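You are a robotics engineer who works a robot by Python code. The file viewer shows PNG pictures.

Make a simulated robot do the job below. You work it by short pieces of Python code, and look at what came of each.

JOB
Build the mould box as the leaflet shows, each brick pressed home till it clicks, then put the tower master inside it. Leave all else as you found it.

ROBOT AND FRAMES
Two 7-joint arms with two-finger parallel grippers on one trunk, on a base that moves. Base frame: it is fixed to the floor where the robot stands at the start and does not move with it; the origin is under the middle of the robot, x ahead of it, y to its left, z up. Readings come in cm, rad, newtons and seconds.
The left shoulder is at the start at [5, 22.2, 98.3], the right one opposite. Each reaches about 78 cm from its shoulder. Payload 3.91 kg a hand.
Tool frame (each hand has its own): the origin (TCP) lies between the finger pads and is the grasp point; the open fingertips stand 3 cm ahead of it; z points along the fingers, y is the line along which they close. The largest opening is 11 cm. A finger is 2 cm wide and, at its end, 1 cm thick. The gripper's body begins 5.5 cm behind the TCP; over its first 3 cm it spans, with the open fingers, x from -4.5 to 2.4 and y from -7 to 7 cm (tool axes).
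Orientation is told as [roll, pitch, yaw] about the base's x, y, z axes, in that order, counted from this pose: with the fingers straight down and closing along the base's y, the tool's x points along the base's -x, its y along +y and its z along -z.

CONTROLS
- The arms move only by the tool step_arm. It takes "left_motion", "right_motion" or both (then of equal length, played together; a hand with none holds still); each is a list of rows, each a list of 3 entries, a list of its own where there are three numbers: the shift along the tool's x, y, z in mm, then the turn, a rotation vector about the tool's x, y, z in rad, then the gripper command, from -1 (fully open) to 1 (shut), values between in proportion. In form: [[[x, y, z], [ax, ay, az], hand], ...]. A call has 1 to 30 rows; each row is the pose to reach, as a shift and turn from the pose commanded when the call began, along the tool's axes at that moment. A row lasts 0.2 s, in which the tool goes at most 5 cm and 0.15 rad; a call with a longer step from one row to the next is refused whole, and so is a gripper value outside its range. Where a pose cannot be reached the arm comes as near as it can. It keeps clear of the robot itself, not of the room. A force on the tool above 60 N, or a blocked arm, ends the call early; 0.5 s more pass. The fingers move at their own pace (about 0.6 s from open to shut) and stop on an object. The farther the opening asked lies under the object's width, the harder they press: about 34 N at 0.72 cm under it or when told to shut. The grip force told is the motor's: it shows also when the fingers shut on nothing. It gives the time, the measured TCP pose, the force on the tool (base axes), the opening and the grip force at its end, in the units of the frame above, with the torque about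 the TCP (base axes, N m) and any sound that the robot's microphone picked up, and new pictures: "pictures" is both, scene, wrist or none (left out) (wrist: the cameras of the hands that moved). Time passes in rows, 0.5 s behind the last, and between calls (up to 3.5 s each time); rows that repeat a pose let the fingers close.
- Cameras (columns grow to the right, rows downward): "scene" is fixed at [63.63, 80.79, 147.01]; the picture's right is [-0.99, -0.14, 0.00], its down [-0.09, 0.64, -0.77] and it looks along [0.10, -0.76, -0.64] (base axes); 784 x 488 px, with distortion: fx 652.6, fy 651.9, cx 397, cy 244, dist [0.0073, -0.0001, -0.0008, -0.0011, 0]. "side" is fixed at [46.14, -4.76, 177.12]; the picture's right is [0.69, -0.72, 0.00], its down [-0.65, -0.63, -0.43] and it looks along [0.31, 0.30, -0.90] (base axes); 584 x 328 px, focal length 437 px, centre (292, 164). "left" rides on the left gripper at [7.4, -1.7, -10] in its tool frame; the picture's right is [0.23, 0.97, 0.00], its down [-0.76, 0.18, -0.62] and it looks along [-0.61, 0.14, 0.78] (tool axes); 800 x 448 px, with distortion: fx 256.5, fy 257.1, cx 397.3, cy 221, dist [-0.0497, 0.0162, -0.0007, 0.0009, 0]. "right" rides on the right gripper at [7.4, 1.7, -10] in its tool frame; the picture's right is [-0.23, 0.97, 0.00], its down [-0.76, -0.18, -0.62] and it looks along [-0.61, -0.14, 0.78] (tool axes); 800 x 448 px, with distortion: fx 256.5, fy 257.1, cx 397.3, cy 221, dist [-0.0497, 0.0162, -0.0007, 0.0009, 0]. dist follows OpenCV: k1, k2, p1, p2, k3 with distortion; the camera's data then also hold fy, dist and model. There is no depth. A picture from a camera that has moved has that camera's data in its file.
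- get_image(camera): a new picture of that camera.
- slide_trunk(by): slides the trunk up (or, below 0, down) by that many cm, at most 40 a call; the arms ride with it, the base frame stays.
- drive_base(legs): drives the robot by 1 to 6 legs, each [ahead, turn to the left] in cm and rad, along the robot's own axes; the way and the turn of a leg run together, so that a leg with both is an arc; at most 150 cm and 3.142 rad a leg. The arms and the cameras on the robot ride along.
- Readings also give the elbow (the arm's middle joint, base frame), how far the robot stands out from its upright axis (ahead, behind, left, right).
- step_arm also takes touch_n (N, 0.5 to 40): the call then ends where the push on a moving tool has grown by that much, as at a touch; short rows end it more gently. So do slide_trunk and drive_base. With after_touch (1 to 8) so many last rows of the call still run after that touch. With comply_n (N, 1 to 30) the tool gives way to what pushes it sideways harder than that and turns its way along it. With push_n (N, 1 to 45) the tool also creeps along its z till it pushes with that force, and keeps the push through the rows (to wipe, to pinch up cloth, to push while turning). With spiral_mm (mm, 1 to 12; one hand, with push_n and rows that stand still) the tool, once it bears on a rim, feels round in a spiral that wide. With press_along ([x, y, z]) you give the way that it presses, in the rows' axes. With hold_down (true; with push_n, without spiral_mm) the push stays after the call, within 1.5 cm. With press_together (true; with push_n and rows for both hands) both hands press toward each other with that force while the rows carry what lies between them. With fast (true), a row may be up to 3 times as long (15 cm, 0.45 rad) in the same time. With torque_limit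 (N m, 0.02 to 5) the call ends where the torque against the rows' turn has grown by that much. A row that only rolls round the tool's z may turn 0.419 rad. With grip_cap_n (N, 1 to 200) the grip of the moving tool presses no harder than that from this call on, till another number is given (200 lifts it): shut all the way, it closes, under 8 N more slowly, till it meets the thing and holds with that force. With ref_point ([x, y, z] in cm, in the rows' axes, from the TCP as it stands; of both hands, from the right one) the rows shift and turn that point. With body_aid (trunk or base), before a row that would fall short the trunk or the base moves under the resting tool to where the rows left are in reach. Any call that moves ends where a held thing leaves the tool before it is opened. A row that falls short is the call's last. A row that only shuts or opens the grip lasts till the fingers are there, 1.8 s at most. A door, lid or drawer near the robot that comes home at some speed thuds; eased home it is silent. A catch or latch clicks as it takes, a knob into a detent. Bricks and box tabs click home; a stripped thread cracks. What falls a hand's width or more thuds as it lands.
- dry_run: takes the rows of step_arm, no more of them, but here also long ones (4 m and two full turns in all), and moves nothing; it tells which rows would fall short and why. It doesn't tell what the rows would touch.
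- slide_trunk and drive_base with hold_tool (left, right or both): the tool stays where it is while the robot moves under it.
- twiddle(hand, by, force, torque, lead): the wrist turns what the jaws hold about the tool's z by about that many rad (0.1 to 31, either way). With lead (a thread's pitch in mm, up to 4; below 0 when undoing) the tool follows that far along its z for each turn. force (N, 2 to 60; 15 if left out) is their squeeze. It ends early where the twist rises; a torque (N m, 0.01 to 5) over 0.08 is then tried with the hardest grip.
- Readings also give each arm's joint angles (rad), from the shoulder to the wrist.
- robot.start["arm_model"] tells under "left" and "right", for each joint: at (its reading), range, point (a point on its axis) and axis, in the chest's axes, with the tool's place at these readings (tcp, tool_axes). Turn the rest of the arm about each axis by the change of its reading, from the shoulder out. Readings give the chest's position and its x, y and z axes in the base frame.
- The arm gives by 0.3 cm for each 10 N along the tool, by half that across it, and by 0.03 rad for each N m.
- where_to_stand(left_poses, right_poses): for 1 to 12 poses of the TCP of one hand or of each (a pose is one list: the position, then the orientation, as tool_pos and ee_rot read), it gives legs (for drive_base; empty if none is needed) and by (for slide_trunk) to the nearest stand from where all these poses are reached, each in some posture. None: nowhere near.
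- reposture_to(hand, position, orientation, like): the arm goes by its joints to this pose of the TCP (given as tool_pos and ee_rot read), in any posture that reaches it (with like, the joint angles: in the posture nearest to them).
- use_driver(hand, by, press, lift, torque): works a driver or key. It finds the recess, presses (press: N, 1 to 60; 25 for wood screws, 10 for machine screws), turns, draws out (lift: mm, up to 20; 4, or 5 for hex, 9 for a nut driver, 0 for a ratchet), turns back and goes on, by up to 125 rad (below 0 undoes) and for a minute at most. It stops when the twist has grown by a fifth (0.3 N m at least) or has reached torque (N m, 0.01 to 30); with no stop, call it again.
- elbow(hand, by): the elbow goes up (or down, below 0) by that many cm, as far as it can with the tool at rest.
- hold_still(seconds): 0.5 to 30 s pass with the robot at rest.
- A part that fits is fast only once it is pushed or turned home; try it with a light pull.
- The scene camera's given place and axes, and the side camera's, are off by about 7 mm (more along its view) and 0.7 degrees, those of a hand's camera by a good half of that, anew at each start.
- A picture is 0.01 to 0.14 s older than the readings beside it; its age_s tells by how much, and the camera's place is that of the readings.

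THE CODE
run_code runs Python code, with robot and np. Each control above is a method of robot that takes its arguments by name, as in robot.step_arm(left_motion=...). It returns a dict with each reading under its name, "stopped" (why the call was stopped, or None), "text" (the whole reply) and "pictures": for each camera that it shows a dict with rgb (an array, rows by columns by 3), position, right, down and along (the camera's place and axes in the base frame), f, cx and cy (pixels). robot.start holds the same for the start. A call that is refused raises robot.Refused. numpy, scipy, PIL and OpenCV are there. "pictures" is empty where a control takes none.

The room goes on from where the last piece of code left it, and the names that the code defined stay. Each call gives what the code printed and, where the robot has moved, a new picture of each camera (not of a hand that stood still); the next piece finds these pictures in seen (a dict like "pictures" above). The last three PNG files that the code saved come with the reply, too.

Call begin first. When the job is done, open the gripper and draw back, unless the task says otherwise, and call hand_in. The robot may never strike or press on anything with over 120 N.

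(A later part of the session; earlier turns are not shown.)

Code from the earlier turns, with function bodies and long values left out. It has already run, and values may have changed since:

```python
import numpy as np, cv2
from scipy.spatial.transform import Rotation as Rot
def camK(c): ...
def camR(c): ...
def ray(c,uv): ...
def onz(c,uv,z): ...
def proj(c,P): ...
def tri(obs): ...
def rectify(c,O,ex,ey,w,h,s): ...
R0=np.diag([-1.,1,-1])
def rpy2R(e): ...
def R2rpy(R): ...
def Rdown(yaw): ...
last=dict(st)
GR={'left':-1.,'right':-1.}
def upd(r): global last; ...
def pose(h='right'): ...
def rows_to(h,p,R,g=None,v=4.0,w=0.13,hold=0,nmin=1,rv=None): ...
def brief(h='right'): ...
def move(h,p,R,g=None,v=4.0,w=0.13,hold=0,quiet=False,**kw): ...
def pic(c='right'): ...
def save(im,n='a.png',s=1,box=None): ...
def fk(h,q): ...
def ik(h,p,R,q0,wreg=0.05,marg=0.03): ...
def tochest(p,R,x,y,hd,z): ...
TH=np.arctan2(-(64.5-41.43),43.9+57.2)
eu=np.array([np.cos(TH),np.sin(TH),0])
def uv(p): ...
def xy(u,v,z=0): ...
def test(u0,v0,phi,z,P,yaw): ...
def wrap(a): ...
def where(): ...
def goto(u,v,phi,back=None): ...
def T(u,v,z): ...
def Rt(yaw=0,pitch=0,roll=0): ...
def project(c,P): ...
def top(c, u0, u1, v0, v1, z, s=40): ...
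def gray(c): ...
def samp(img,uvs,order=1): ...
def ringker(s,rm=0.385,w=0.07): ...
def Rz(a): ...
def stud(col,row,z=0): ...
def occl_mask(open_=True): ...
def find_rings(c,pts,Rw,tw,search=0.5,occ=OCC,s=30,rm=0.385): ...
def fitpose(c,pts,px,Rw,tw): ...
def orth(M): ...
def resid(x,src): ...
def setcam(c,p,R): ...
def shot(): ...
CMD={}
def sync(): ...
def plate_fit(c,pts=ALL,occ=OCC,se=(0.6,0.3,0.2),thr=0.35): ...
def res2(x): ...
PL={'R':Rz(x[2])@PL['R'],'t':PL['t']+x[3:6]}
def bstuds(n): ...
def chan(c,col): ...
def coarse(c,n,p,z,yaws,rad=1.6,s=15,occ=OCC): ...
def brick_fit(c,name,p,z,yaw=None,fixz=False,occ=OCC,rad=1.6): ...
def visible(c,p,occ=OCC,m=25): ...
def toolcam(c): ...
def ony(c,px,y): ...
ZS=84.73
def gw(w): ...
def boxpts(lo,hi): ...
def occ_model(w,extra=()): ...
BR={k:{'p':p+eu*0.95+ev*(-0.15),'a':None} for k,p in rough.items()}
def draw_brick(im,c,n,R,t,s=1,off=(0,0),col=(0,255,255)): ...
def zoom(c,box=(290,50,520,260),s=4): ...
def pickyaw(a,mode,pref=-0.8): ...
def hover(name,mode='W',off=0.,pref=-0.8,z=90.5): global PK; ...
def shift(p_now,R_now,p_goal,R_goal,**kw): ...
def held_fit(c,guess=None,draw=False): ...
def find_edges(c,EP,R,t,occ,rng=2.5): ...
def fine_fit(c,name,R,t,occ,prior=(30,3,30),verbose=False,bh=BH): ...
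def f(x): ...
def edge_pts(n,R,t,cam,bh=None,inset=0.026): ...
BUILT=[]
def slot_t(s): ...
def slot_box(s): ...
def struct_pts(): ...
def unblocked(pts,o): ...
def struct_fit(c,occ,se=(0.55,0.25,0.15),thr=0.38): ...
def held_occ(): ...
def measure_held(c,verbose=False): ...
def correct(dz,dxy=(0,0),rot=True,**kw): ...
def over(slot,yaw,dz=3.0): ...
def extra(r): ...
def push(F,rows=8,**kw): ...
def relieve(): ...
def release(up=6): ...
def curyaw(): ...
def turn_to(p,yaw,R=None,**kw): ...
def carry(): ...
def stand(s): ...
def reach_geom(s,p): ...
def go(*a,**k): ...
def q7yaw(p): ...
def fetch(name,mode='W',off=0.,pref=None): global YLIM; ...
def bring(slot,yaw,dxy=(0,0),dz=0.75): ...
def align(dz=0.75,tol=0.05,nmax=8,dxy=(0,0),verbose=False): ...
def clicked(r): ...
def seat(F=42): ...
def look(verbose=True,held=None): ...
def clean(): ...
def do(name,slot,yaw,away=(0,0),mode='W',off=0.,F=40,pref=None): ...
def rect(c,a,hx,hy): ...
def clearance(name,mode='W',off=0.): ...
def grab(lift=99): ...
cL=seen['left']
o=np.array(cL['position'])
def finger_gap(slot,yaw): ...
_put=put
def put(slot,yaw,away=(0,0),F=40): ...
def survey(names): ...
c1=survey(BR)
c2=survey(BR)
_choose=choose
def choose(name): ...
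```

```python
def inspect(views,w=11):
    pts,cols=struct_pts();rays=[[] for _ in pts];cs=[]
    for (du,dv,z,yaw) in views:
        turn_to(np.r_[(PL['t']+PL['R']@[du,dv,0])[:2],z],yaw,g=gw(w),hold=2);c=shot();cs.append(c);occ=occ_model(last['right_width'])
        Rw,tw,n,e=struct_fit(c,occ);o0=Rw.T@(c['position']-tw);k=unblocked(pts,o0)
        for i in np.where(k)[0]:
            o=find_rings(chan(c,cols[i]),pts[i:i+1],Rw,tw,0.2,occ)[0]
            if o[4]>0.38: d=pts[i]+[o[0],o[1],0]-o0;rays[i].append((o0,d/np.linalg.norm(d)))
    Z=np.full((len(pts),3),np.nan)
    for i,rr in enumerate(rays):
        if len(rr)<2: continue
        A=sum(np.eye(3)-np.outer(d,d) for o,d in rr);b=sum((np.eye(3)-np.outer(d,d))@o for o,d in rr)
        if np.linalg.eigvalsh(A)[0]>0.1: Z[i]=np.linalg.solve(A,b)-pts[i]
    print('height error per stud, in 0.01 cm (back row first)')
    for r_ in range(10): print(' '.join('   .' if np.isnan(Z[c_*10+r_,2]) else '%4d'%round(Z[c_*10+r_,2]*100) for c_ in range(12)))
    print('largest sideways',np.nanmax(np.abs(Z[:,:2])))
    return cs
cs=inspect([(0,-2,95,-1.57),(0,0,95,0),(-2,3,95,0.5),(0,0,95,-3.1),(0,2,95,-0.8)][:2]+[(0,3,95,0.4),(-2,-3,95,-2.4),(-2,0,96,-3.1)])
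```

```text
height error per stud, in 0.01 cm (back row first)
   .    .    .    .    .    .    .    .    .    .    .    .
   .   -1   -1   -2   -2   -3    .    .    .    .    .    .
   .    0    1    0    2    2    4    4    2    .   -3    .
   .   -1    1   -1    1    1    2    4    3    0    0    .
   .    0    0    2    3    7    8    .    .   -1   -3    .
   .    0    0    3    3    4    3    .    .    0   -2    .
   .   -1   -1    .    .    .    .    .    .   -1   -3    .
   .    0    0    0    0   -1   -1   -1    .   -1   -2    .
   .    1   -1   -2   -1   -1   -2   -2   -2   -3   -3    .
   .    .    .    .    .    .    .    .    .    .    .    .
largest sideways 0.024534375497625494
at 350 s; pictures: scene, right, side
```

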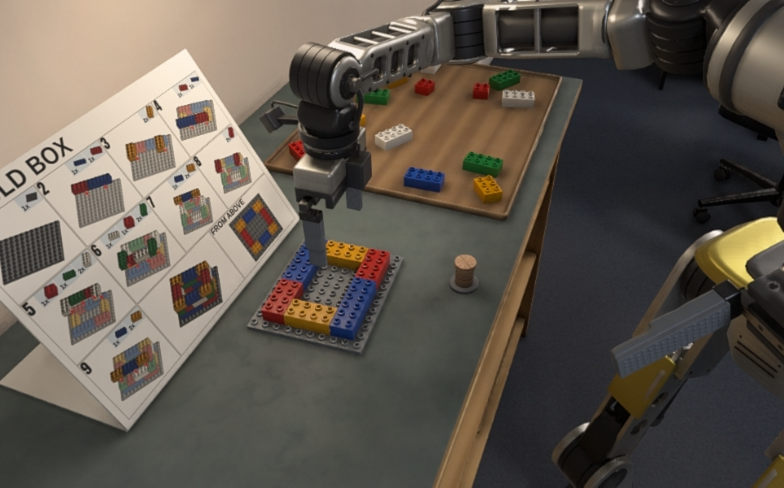

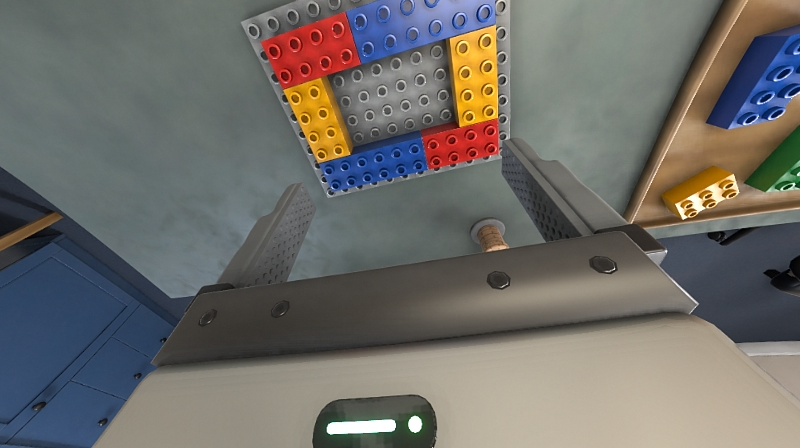

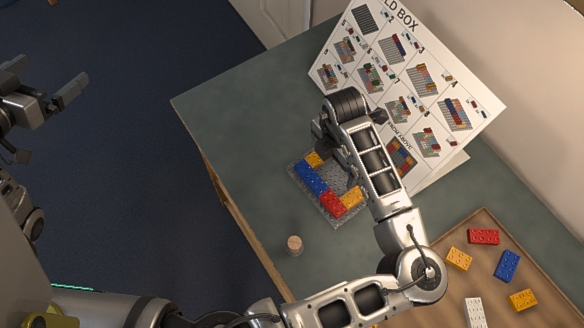

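```python
do('W4b',(1,1,2,4,1),0)
```

```text
== W4b (1, 1, 2, 4, 1)
turned -> [-33.6   10.21   0.08] None
W4b fit [ 12.142 -41.253] 84.73 d [-0.029  0.093  0.001] yaw 0.228 sc 0.57 8 0.02 q [0.887, 1.306, -0.953, 1.271, -1.716, 1.473, -0.227]
 clearance (3.21, 'G4a')
 low fit [-0.097 -0.063 -0.007] 0.0 0.64 8 tool [-0.217 -0.017  0.009]
 grip 3.03 34.1 [0.1, 0.3, -0.7] [56.98, -42.92, 86.27]
 held [ 0.08   0.024 -1.532] [0.006 0.579 7.    0.069] w 3.03
 finger gap (9, '')
turned -> [-33.69  10.12   0.91] None
 held [-0.     0.001  0.002] [ 0.092  0.011 -1.534] 7 91 0.062
 look d [-0.126  0.115  3.533] rv [-0.     0.003 -0.001] n 54 0.089 plate [-0.051 -0.155 -0.045] -0.001
 align True 1 d [ 0.048 -0.04   2.558] rv [-0.001  0.008 -0.001]
 align True 2 d [ 0.033 -0.051  0.497] rv [ 0.003 -0.001 -0.002]
 push 8 pos [86.81, 21.89, 88.81] F [-0.6, -2.5, 7.3] T [0.05, 0.18, 0.04] w 3.03 []
 look d [ 0.047 -0.059  0.455] rv [-0.     0.001 -0.002] n 55 0.093 plate [-0.047 -0.015 -0.003] 0.0
 push 40 pos [86.76, 21.86, 88.62] F [-5.4, -7.2, 39.9] T [-0.27, 0.19, 0.01] w 3.03 []
 look d [ 0.047 -0.046  0.4  ] rv [ 0.001 -0.011 -0.004] n 55 0.096 plate [-0.078 -0.054 -0.102] 0.0
   -> False
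at 383 s; pictures: scene, right, left, side, a.png, b.png
```

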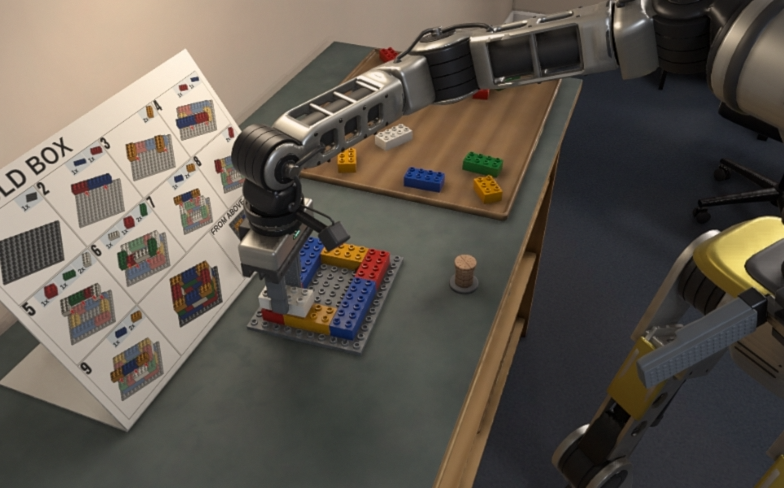

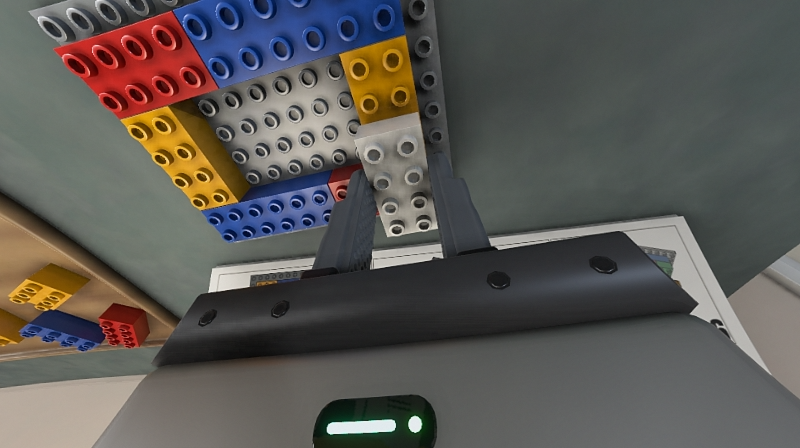

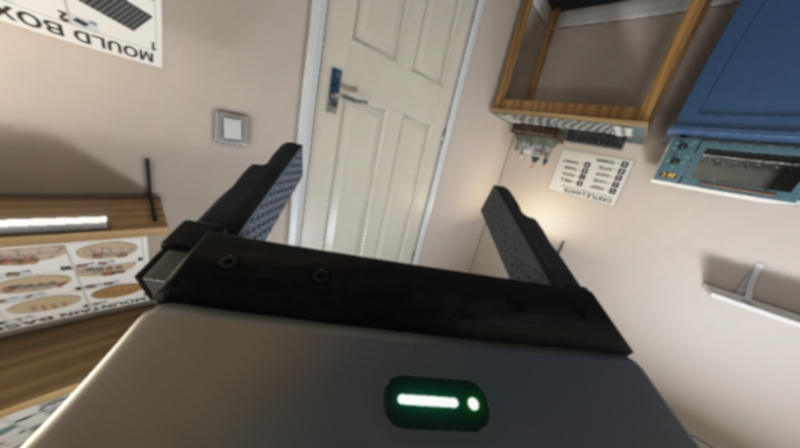

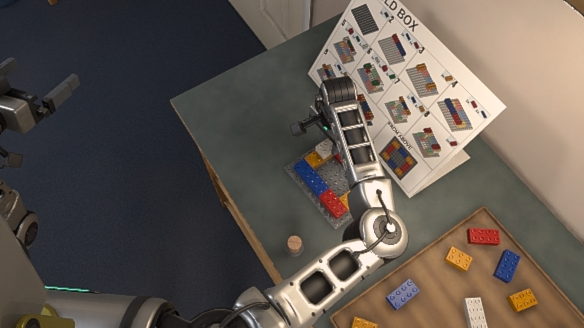

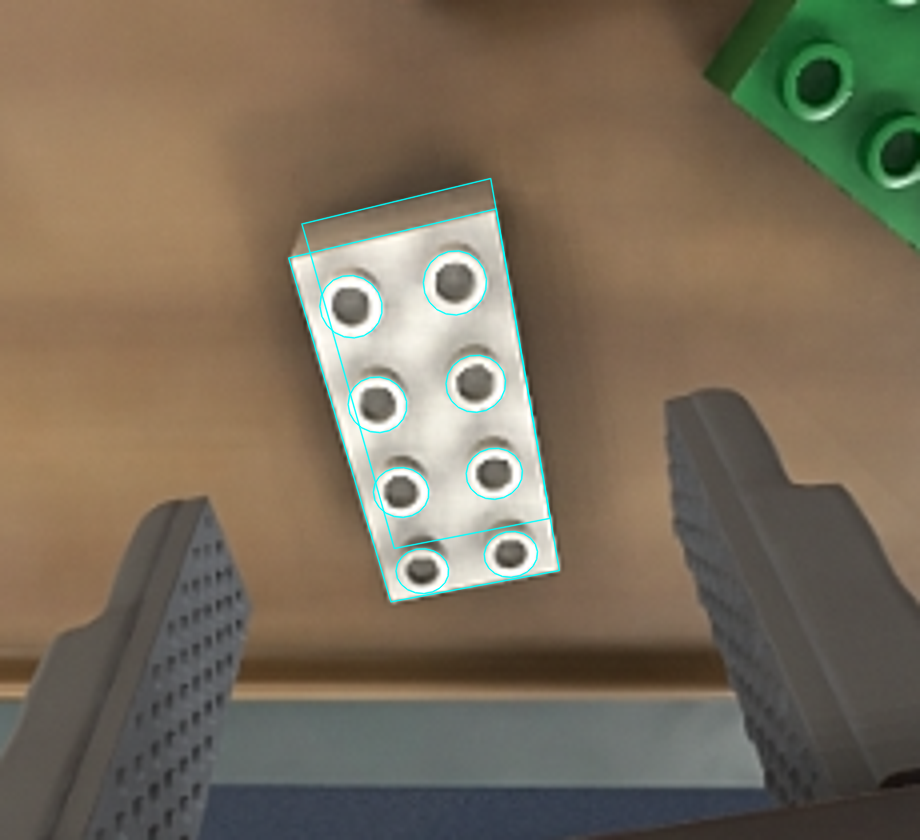

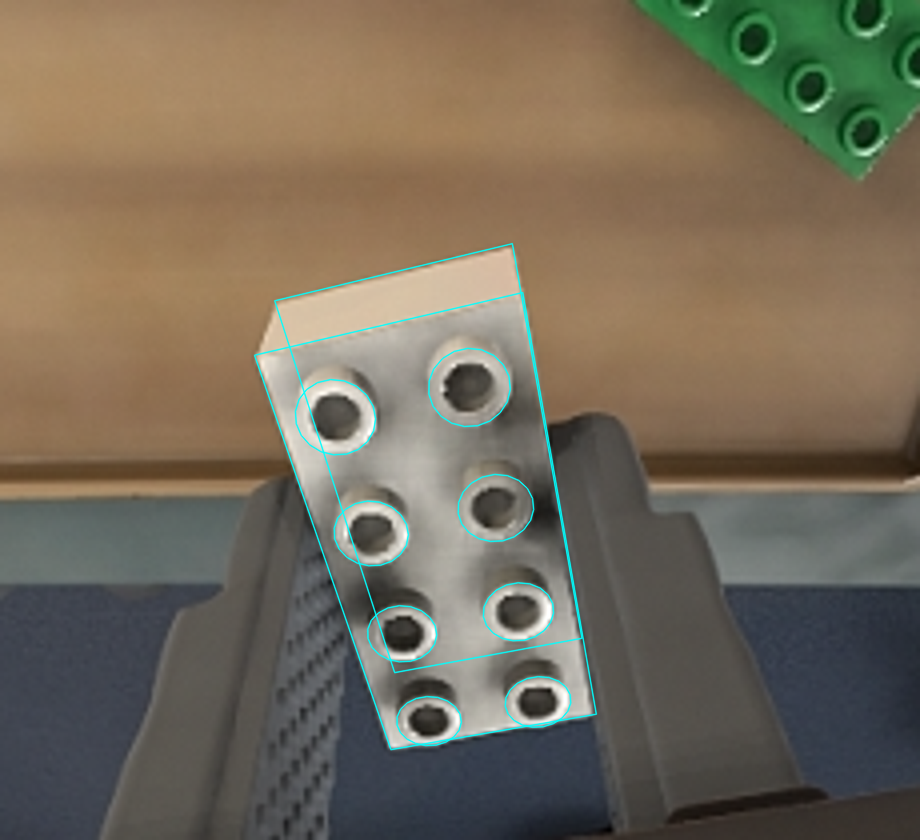

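```python
def slide(dxy,F=4):
    d=CMD['R'].T@(PK['Rw']@np.r_[dxy,0])*10;d[2]=0
    rows=[[(d*f).tolist(),[0,0,0],GR['right']] for f in (.25,.5,.75,1,1,1)]
    r=upd(robot.step_arm(right_motion=rows,push_n=F));sync();print(' slide',np.round(dxy,3),'F',last['right_wrist_force'],extra(r));return r
def seat(F=40,first=True):
    if first: push(6,rows=6)
    d,rv=look()
    for i in range(5):
        if d[2]<0.385: break
        if d[2]>0.6 or np.abs(d[:2]).max()>0.25: print('not on the studs');push(1,rows=4);return False
        slide(-d[:2]*1.2);d,rv=look()
    else: print('not engaged');push(1,rows=4);return False
    r=push(F,rows=12);look()
    return clicked(r)
push(3,rows=8);print(measure_held(shot()))
ok=seat(40,False);print(ok)
if ok: release();clean()
```

```text
push 3 pos [86.73, 21.88, 88.57] F [0.3, 1.1, 4.0] T [-0.04, -0.07, -0.02] w 3.03 []
(array([-0.   ,  0.01 , -0.001]), array([ 0.093,  0.012, -1.51 ]), 7, 92, 0.068)
 look d [0.004 0.019 0.325] rv [-0.003  0.003 -0.002] n 55 0.104 plate [ 0.007 -0.023 -0.057] 0.001
 push 40 pos [86.84, 21.92, 88.13] F [-5.9, -5.8, 39.8] T [-0.24, 0.21, 0.0] w 3.03 ['heard: click']
 look d [-0.002  0.014  0.011] rv [ 0.003  0.    -0.003] n 55 0.098 plate [ 0.013 -0.051 -0.136] 0.001
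True
 push 2 pos [86.82, 21.87, 88.14] F [-0.8, -0.3, 3.4] T [0.2, -0.19, 0.04] w 3.03 []
 released: brick vs seat [-0.012  0.015  0.059] [-0.002  0.002 -0.002] 8 146 plate [24.432 22.022] 64 0.081
at 392 s; pictures: scene, right, left, side
```

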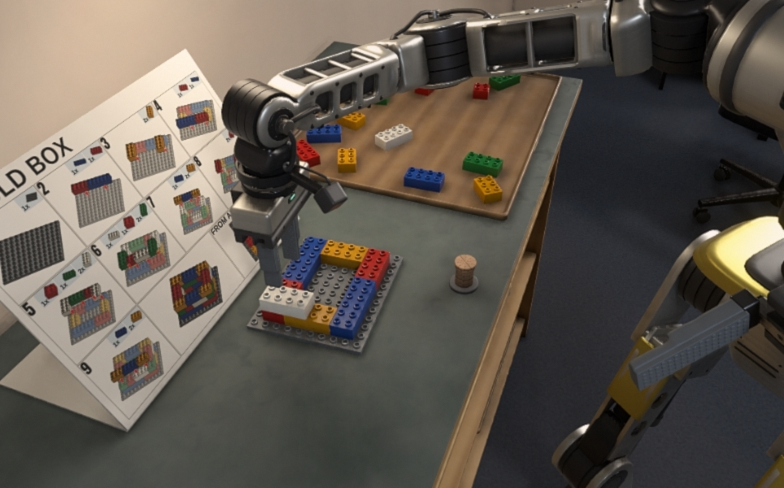

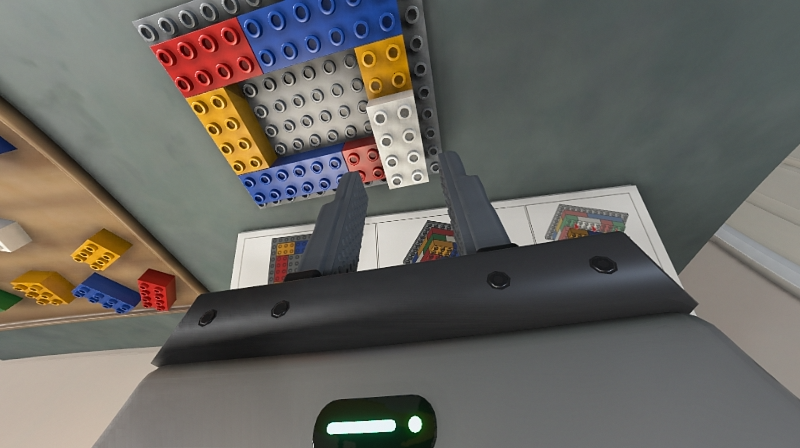

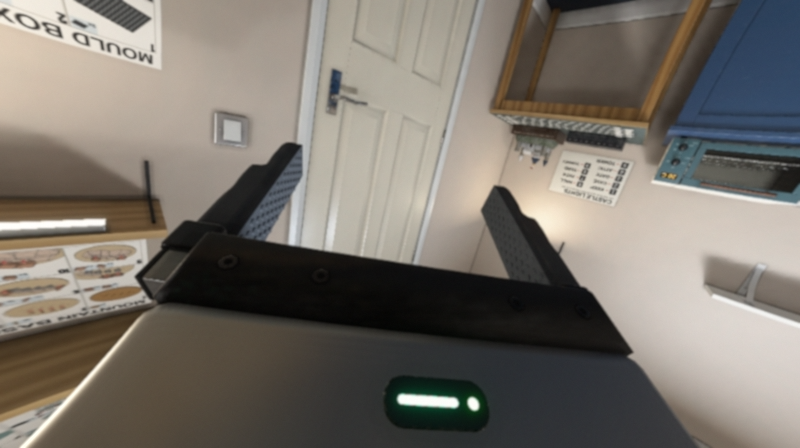

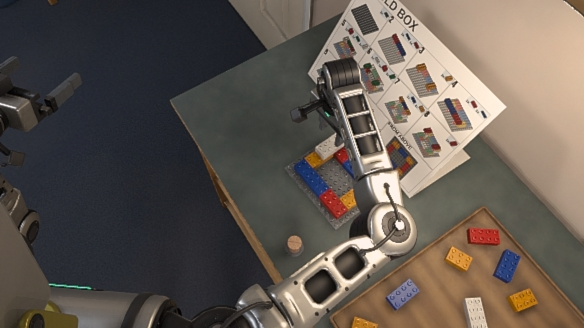

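```python
def look(verbose=True,held=None):
    c=shot();s=PK['slot']
    if held is None: held=not PK.get('fix')
    h=measure_held(c) if held else None
    Rw,tw,n,e=struct_fit(c,held_occ())
    Rb=c['R']@R0@PK['Rb'];tb=c['P']+c['R']@R0@PK['tb']
    d=Rw.T@(tb-tw)-slot_t(s)
    Rrel=Rw.T@Rb;k=np.round(np.arctan2(Rrel[1,0],Rrel[0,0])/(np.pi/2));rv=Rot.from_matrix(Rrel@Rz(-k*np.pi/2)).as_rotvec()
    PK.update(d=d,rv=rv,Rw=Rw,tw=tw,lc=c,tbw=tb,Rbw=Rb)
    if verbose: print(' look d',d,'rv',rv,'n',n,round(e,3),'plate',tw-PL['t'],round(float(Rot.from_matrix(Rw@PL['R'].T).as_rotvec()[2]),3))
    if n<10 or e>0.22: raise RuntimeError('weak plate fit %d %.2f'%(n,e))
    return d,rv
do('G4c',(3,1,4,2,1),-np.pi/2,(0,-1)) and do('R2b',(7,1,2,2,1),-np.pi/2,(0,-1),F=30)
```

```text
== G4c (3, 1, 4, 2, 1)
turned -> [-33.42   9.95   0.49] None
G4c fit [ 12.434 -15.214] 84.71 d [-0.015  0.093 -0.025] yaw 3.07 sc 0.52 8 0.06 q [0.792, 1.735, -1.176, 2.079, -1.656, 1.187, -2.192]
 clearance (1.6, 'Y3d')
 low fit [-0.018 -0.007 -0.025] 0.0 0.54 8 tool [-0.263 -0.092  0.104]
 grip 3.02 34.5 [-0.4, 0.0, -0.3] [63.09, -17.68, 86.39]
 held [-0.274  0.033 -1.439] [0.    0.525 6.    0.075] w 3.02
 finger gap (2.43, 'W4b')
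turned -> [-33.36   9.57   0.9 ] None
 held [ 0.    -0.004  0.002] [-0.223  0.024 -1.51 ] 5 93 0.054
 look d [-0.066  0.031  3.342] rv [ 0.002 -0.004 -0.001] n 42 0.068 plate [ 0.023 -0.05  -0.047] 0.001
 align True 2 d [-0.053 -0.198  2.614] rv [ 0.003 -0.003 -0.002]
 align True 2 d [ 0.017 -0.091  1.076] rv [ 0.002 -0.003 -0.001]
 align True 1 d [-0.004 -0.018  0.583] rv [ 0.002 -0.003 -0.001]
 push 6 pos [87.78, 16.52, 88.6] F [-1.0, -0.9, 5.3] T [0.0, 0.0, 0.01] w 3.02 []
 look d [0.009 0.014 0.38 ] rv [ 0.003 -0.004 -0.   ] n 39 0.065 plate [ 0.033 -0.111 -0.031] -0.001
 push 40 pos [87.69, 16.5, 88.25] F [-4.0, -5.2, 38.0] T [-0.16, 0.17, 0.05] w 3.02 ['heard: click']
 look d [-0.001  0.012  0.023] rv [ 0.009 -0.011 -0.002] n 38 0.052 plate [-0.015 -0.131  0.029] -0.001
 push 2 pos [87.67, 16.51, 88.25] F [-1.4, -0.9, 1.7] T [0.28, -0.23, 0.0] w 3.02 []
 released: brick vs seat [0.025 0.083 0.204] [ 0.017 -0.001 -0.002] 8 126 plate [24.526 21.936] 59 0.055
   -> True
== R2b (7, 1, 2, 2, 1)
turned -> [-33.8    9.71   0.3 ] None
R2b fit [ 20.152 -41.939] 84.7 d [ 0.019  0.051 -0.027] yaw 1.751 sc 0.56 4 0.02 q [0.822, 1.333, -0.873, 0.934, -1.681, 1.449, -1.915]
 clearance (1.67, 'G4a')
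 low fit [-0.102  0.091  0.052] 0.001 0.56 4 tool [-0.261  0.109  0.058]
 grip 3.03 34.2 [1.5, -0.4, 0.3] [64.37, -45.28, 86.35]
 held [ 0.     0.    -1.544] [-0.03   0.519  2.     9.   ] w 3.03
 finger gap (0.52, 'G4c')
turned -> [-33.82   9.76   0.91] None
 held [ 0.     0.009 -0.   ] [ 0.063  0.016 -1.57 ] 3 59 0.066
 look d [ 0.281 -0.197  3.585] rv [ 0.016  0.    -0.002] n 48 0.065 plate [-0.036  0.071 -0.055] -0.001
 align True 2 d [-0.063 -0.114  2.525] rv [-0.003 -0.006 -0.002]
 align True 1 d [ 0.017 -0.197  0.799] rv [-0.006  0.004 -0.002]
 align True 6 d [ 0.041 -0.066  0.596] rv [-0.003 -0.004 -0.002]
 push 6 pos [87.04, 12.19, 88.57] F [-0.5, -0.1, 4.1] T [0.02, 0.01, 0.01] w 3.03 []
 look d [0.004 0.033 0.346] rv [-0.001 -0.004 -0.001] n 41 0.058 plate [-0.089  0.059 -0.012] 0.001
 push 30 pos [86.96, 12.18, 88.4] F [-1.4, -3.7, 28.2] T [0.04, 0.24, 0.02] w 3.03 ['heard: click']
 look d [0.004 0.018 0.03 ] rv [ 0.007 -0.007 -0.002] n 43 0.046 plate [-0.157  0.104 -0.019] 0.001
 push 2 pos [86.98, 12.21, 88.41] F [0.5, -0.2, 2.5] T [0.14, 0.0, -0.02] w 3.03 []
 released: brick vs seat [-0.004 -0.024 -0.035] [-0.006 -0.003 -0.011] 4 85 plate [24.499 21.9  ] 51 0.065
   -> True
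at 465 s; pictures: scene, right, left, side
```

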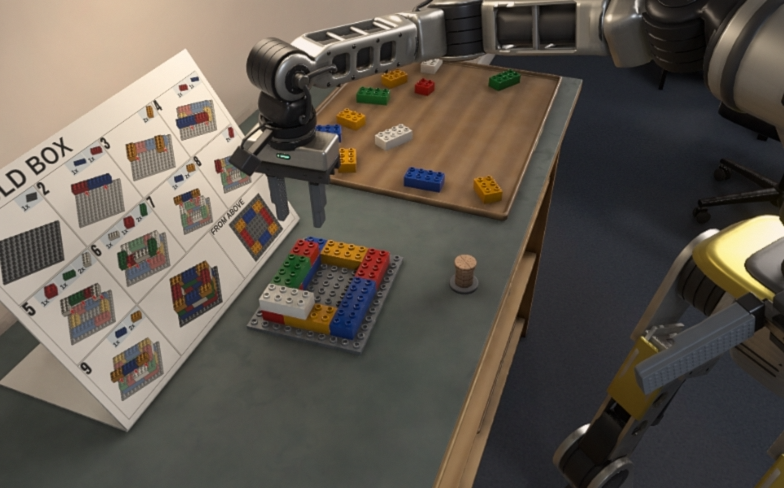

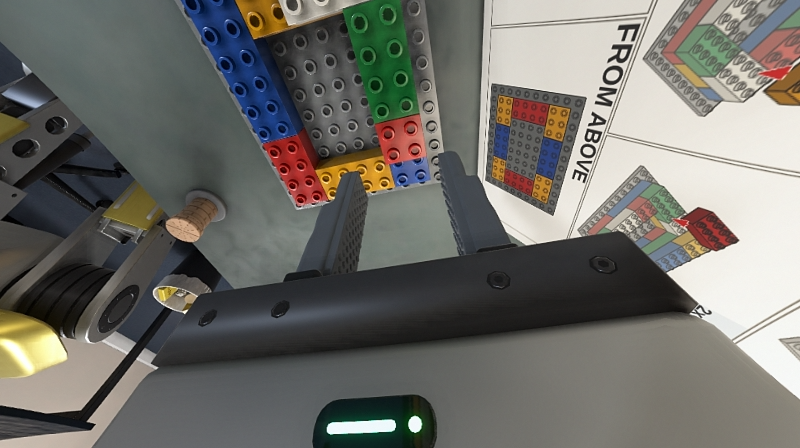

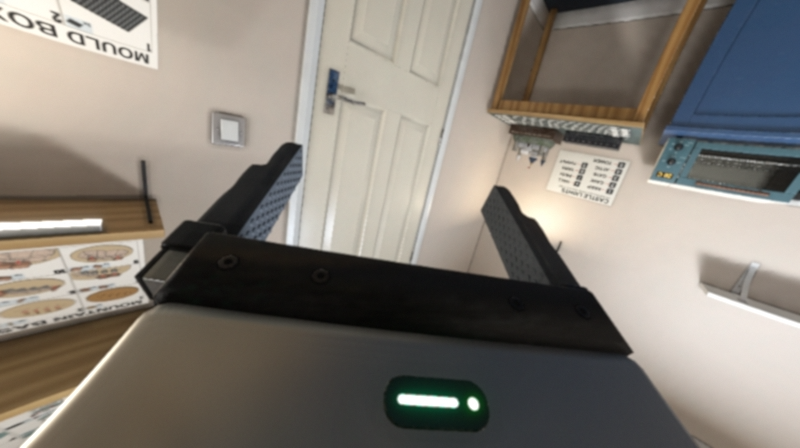

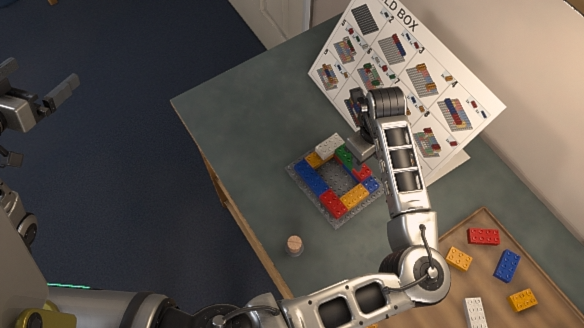

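```python
do('W4c',(9,1,2,4,1),-np.pi/2,(0,-1),mode='L')
```

```text
== W4c (9, 1, 2, 4, 1)
turned -> [-33.64   9.85   0.69] None
W4c fit [ 30.362 -18.461] 84.64 d [ 0.011  0.021 -0.089] yaw 1.058 sc 0.6 8 0.04 q [0.696, 1.634, -1.065, 1.321, -1.422, 1.227, -2.257]
 clearance (3.75, 'Y3c')
 low fit [-0.005 -0.018  0.133] -0.001 0.61 8 tool [-0.045 -0.101  0.063]
 grip 6.25 34.2 [0.5, -0.1, -0.3] [79.73, -24.56, 86.33]
 held [ 0.054  0.019 -1.567] [1.573 0.549 6.    0.058] w 6.25
 finger gap (0.57, 'R2b')
turned -> [-33.52   9.84   0.89] None
 held [-0.     0.002  0.001] [ 0.056  0.016 -1.547] 6 111 0.067
 look d [0.351 0.003 3.579] rv [ 0.003 -0.006  0.002] n 34 0.09 plate [-0.064  0.09   0.009] -0.001
 align True 2 d [-0.058 -0.135  2.604] rv [0.007 0.006 0.003]
 align True 1 d [-0.021 -0.061  0.86 ] rv [-0.002  0.004  0.003]
 align True 1 d [ 0.048 -0.007  0.507] rv [ 0.002 -0.003  0.003]
 push 6 pos [84.95, 9.18, 88.79] F [-1.4, -1.5, 5.5] T [0.05, -0.11, -0.04] w 6.25 []
 look d [ 0.05  -0.024  0.508] rv [ 0.004 -0.01   0.002] n 29 0.075 plate [-0.135  0.026 -0.099] -0.001
 slide [-0.06   0.028] F [2.2, 0.4, 3.7] []
 look d [0.003 0.039 0.418] rv [ 0.003 -0.007  0.004] n 29 0.073 plate [-0.063  0.077 -0.089] -0.002
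 slide [-0.003 -0.047] F [1.6, -0.9, 4.4] []
 look d [0.003 0.039 0.416] rv [ 0.003 -0.007  0.004] n 29 0.076 plate [-0.067  0.072 -0.092] -0.002
 slide [-0.003 -0.047] F [1.7, 1.7, 3.3] []
 look d [0.002 0.035 0.414] rv [ 0.004 -0.007  0.004] n 29 0.075 plate [-0.018  0.026 -0.036] -0.002
 slide [-0.003 -0.042] F [2.3, 1.7, 3.2] []
 look d [0.003 0.035 0.415] rv [ 0.004 -0.007  0.005] n 29 0.07 plate [-0.018  0.023 -0.034] -0.002
 slide [-0.003 -0.042] F [0.4, 1.1, 3.6] []
 look d [0.002 0.033 0.413] rv [ 0.005 -0.007  0.005] n 29 0.073 plate [-0.031 -0.011 -0.049] -0.003
not engaged
 push 1 pos [84.98, 9.13, 88.67] F [1.0, -0.2, 0.5] T [0.06, -0.04, 0.04] w 6.25 []
   -> False
at 498 s; pictures: scene, right, left, side, a.png, b.png
```

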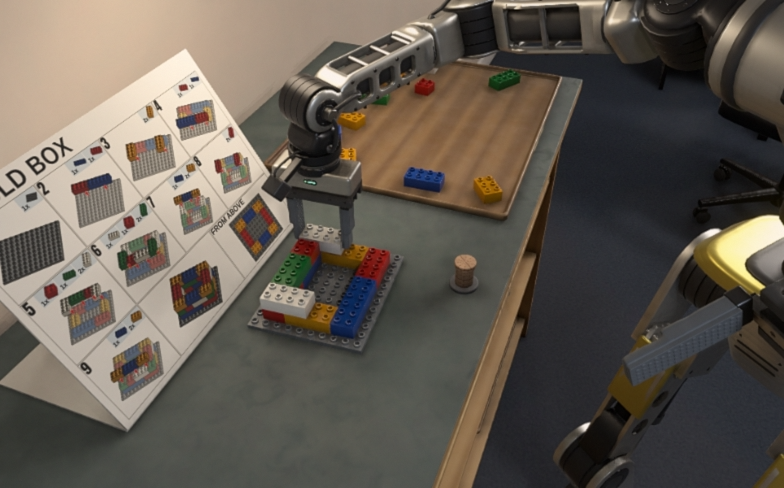

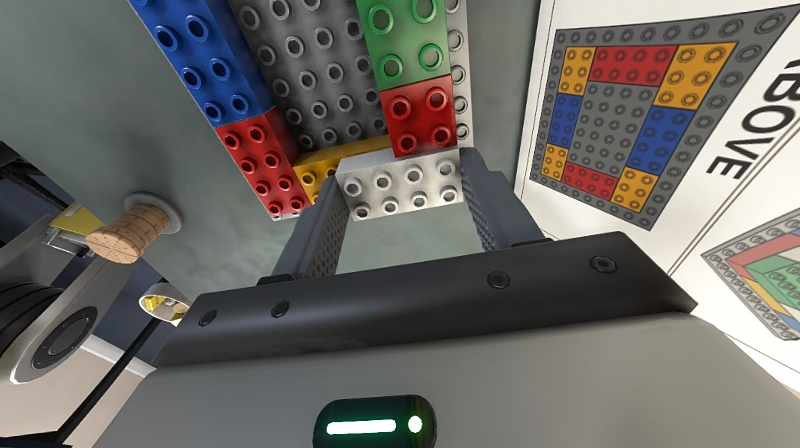

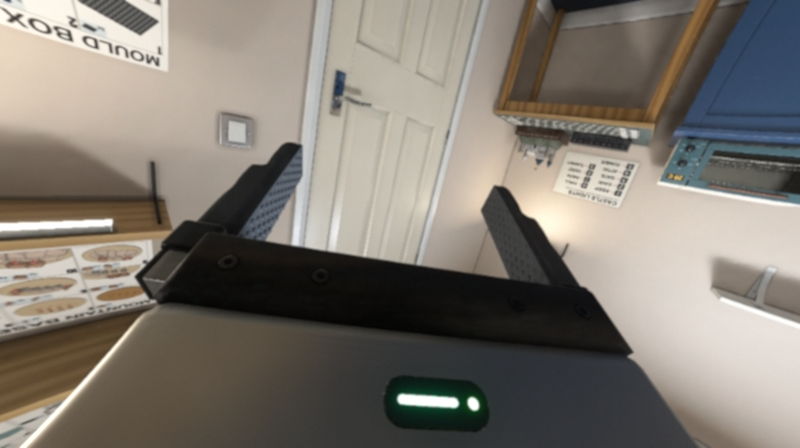

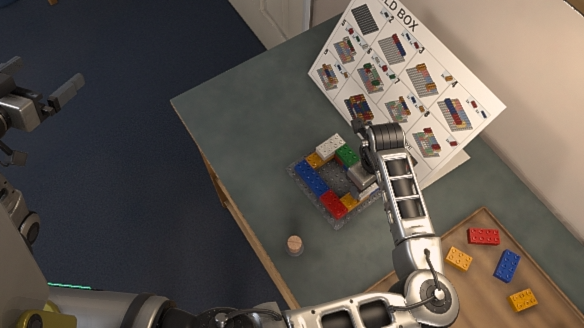

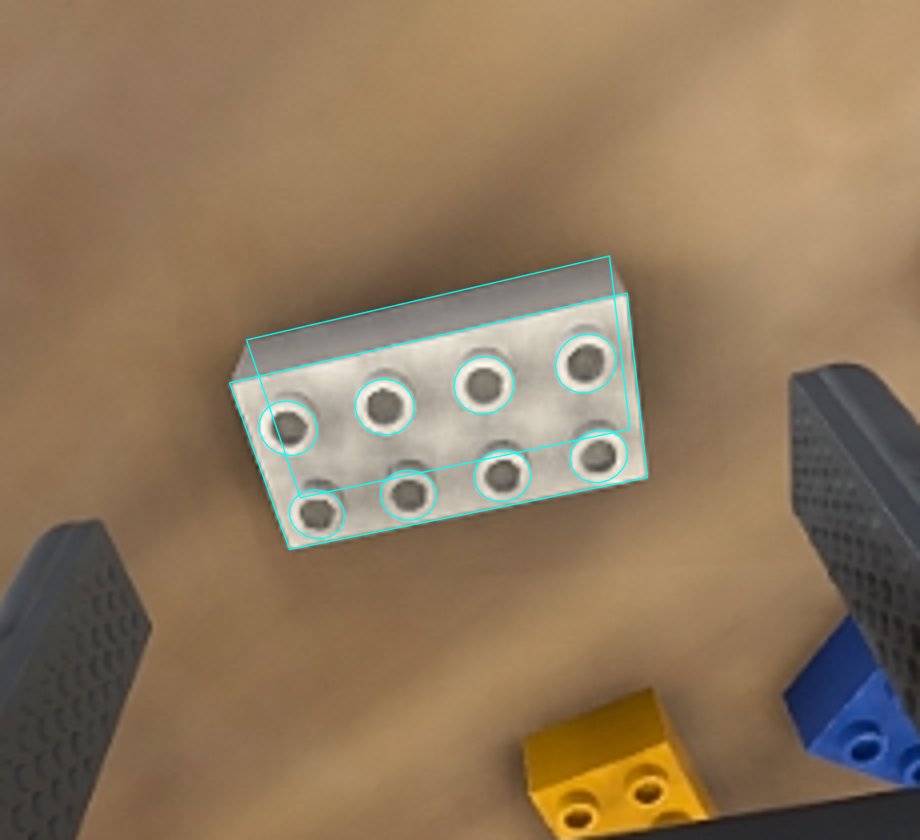

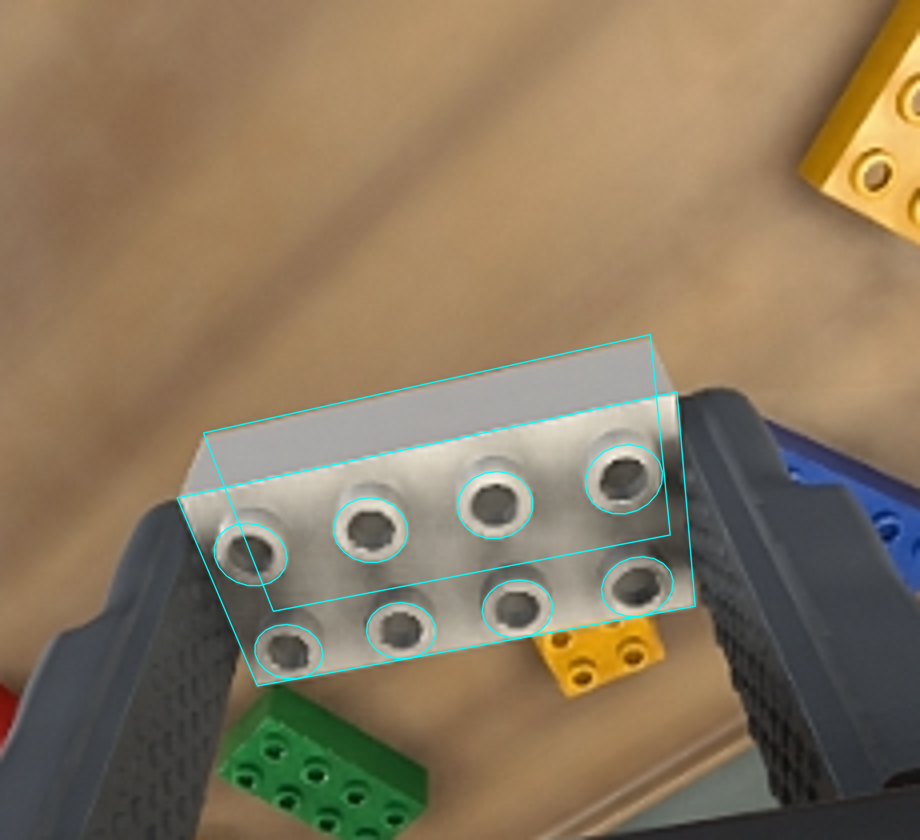

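```python
r=push(40,rows=14);look()
if clicked(r): release();clean()
def seat(F=40,first=True):
    if first: push(6,rows=6)
    d,rv=look()
    for i in range(4):
        if d[2]<0.385: break
        if d[2]>0.6 or np.abs(d[:2]).max()>0.25: print('not on the studs');push(1,rows=4);return False
        d0=d;slide(-d[:2]*1.2);d,rv=look()
        if d0[2]-d[2]>0.07 or (np.abs(d-d0).max()<0.012 and np.abs(d[:2]).max()<0.045 and d[2]<0.44): break
    else: print('not engaged');push(1,rows=4);return False
    r=push(F,rows=12);look()
    return clicked(r)
```

```text
push 40 pos [84.98, 9.02, 88.32] F [-3.6, -4.1, 40.4] T [-0.16, 0.29, 0.07] w 6.25 ['heard: click']
 look d [-0.     0.037  0.065] rv [ 0.007 -0.013  0.004] n 28 0.079 plate [-0.075 -0.089 -0.081] -0.003
 push 2 pos [84.97, 9.03, 88.32] F [1.8, -0.1, 2.0] T [0.05, -0.15, -0.04] w 6.25 []
 released: brick vs seat [0.008 0.034 0.093] [ 0.001 -0.005 -0.001] 8 149 plate [24.541 21.839] 43 0.075
at 506 s; pictures: scene, right, side
```

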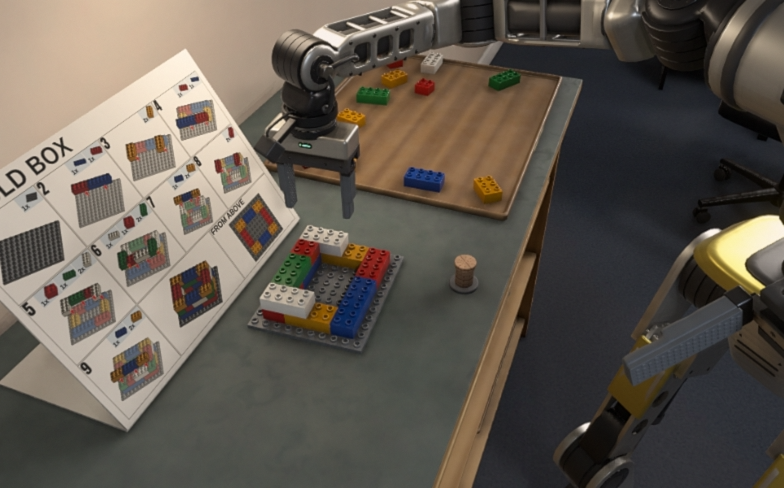

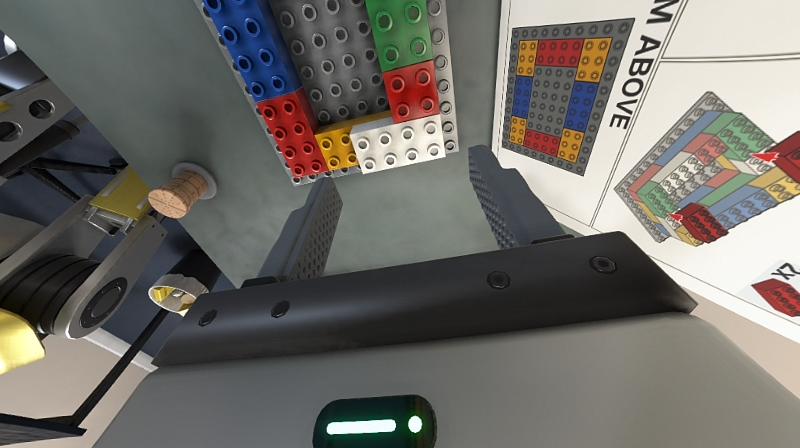

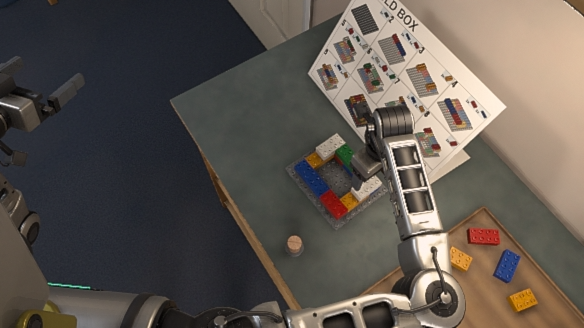

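```python
BR['G4b']['a']=TH+0.158;BR['G4b']['p']=T(40.13,-32.16,ZS)
do('G4a',(1,5,2,4,1),0,(-1,0)) and do('G4b',(9,5,2,4,1),0,(-1,0))
```

```text
== G4a (1, 5, 2, 4, 1)
drove [[0.0, 0.68], [-11.85, 0.0], [0.0, -1.27]] -> [-33.27  -2.48   0.31] None
G4a fit [ 16.794 -48.824] 84.86 d [-0.037 -0.006  0.132] yaw 1.018 sc 0.53 8 0.03 q [0.674, 1.564, -0.969, 1.372, -1.518, 1.283, -0.916]
 clearance (3.5, 'rim')
 low fit [ 0.04   0.04  -0.016] 0.002 0.5 8 tool [ 0.196 -0.033  0.175]
 grip 3.04 33.8 [-1.1, -0.1, -0.3] [59.82, -51.28, 86.43]
 held [ 0.172  0.03  -1.55 ] [0.001 0.427 7.    0.049] w 3.04
 finger gap (2.41, 'W4b')
drove [[0.0, 1.37], [12.26, 0.0], [0.0, -0.77]] -> [-34.95  10.13   0.92] None
 held [ 0.    -0.003 -0.   ] [ 0.202  0.023 -1.613] 6 83 0.072
 look d [ 0.058 -0.011  3.448] rv [-0.006 -0.001 -0.01 ] n 35 0.054 plate [-0.118  0.     0.019] 0.003
 align True 1 d [-0.12  -0.069  2.554] rv [ 0.003  0.003 -0.001]
 align True 2 d [-0.144 -0.045  0.803] rv [-0.003  0.001 -0.001]
 align True 1 d [-0.014  0.017  0.675] rv [-0.003 -0.    -0.001]
 push 6 pos [80.37, 22.77, 88.79] F [-0.6, -1.7, 5.6] T [-0.03, 0.05, -0.06] w 3.04 []
 look d [0.008 0.024 0.329] rv [-0.003 -0.001 -0.004] n 31 0.051 plate [-0.132  0.049  0.   ] 0.003
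 push 40 pos [80.42, 22.74, 88.38] F [-5.3, -6.8, 41.3] T [-0.32, 0.19, -0.03] w 3.04 ['heard: click']
 look d [ 0.008  0.019 -0.015] rv [ 0.001 -0.006 -0.004] n 30 0.068 plate [-0.174  0.075  0.01 ] 0.002
 push 2 pos [80.43, 22.74, 88.39] F [-1.6, -0.1, 3.1] T [0.1, -0.21, -0.08] w 3.04 []
 released: brick vs seat [0.002 0.007 0.035] [ 0.008 -0.007 -0.001] 8 144 plate [24.389 21.898] 53 0.075
   -> True
== G4b (9, 5, 2, 4, 1)
drove [[0.0, 0.69], [-32.16, 0.0], [0.0, -0.72]] -> [-32.69 -22.11   0.92] None
G4b fit [ 40.276 -32.189] 84.77 d [ 0.136 -0.061  0.038] yaw 0.159 sc 0.64 8 0.01 q [0.794, 1.374, -0.888, 1.011, -1.641, 1.428, 0.354]
 clearance (2.74, 'Y3a')
 low fit [ 0.034 -0.065 -0.093] -0.001 0.63 8 tool [-0.064 -0.032 -0.252]
 grip 3.05 34.0 [-0.6, 0.1, -0.5] [86.21, -40.55, 86.25]
 held [ 0.09   0.031 -1.391] [0.001 0.552 7.    0.073] w 3.05
 finger gap (2.34, 'W4c')
drove [[0.0, 0.71], [31.86, 0.0], [0.0, -0.73]] -> [-34.24   8.23   0.92] None
 held [ 0.   -0.01  0.  ] [ 0.145  0.022 -1.472] 6 85 0.067
 look d [-0.154 -0.148  3.374] rv [ 0.003 -0.009 -0.003] n 49 0.057 plate [-0.028 -0.026  0.071] 0.001
 align True 1 d [-0.108  0.075  2.638] rv [-0.    -0.002 -0.003]
 align True 1 d [-0.106  0.     1.005] rv [-0.001  0.    -0.002]
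 align True 1 d [0.017 0.035 0.62 ] rv [ 0.     0.001 -0.002]
 push 6 pos [78.54, 10.04, 88.64] F [-1.5, -1.7, 6.3] T [-0.01, 0.01, 0.07] w 3.05 []
 look d [0.011 0.037 0.324] rv [ 0.001 -0.    -0.   ] n 43 0.075 plate [ 0.051 -0.102  0.015] 0.001
 push 40 pos [78.48, 10.02, 88.35] F [-6.5, -4.9, 38.7] T [-0.24, 0.22, 0.07] w 3.05 ['heard: click']
 look d [ 0.009  0.034 -0.019] rv [ 0.004 -0.009 -0.002] n 41 0.063 plate [-0.034 -0.079  0.03 ] 0.001
 push 2 pos [78.46, 10.02, 88.36] F [-0.2, -0.3, 1.4] T [-0.01, -0.24, -0.07] w 3.05 []
 released: brick vs seat [0.007 0.01  0.012] [ 0.013 -0.006 -0.001] 5 147 plate [24.418 21.923] 63 0.079
   -> True
at 592 s; pictures: scene, right, left, side
```

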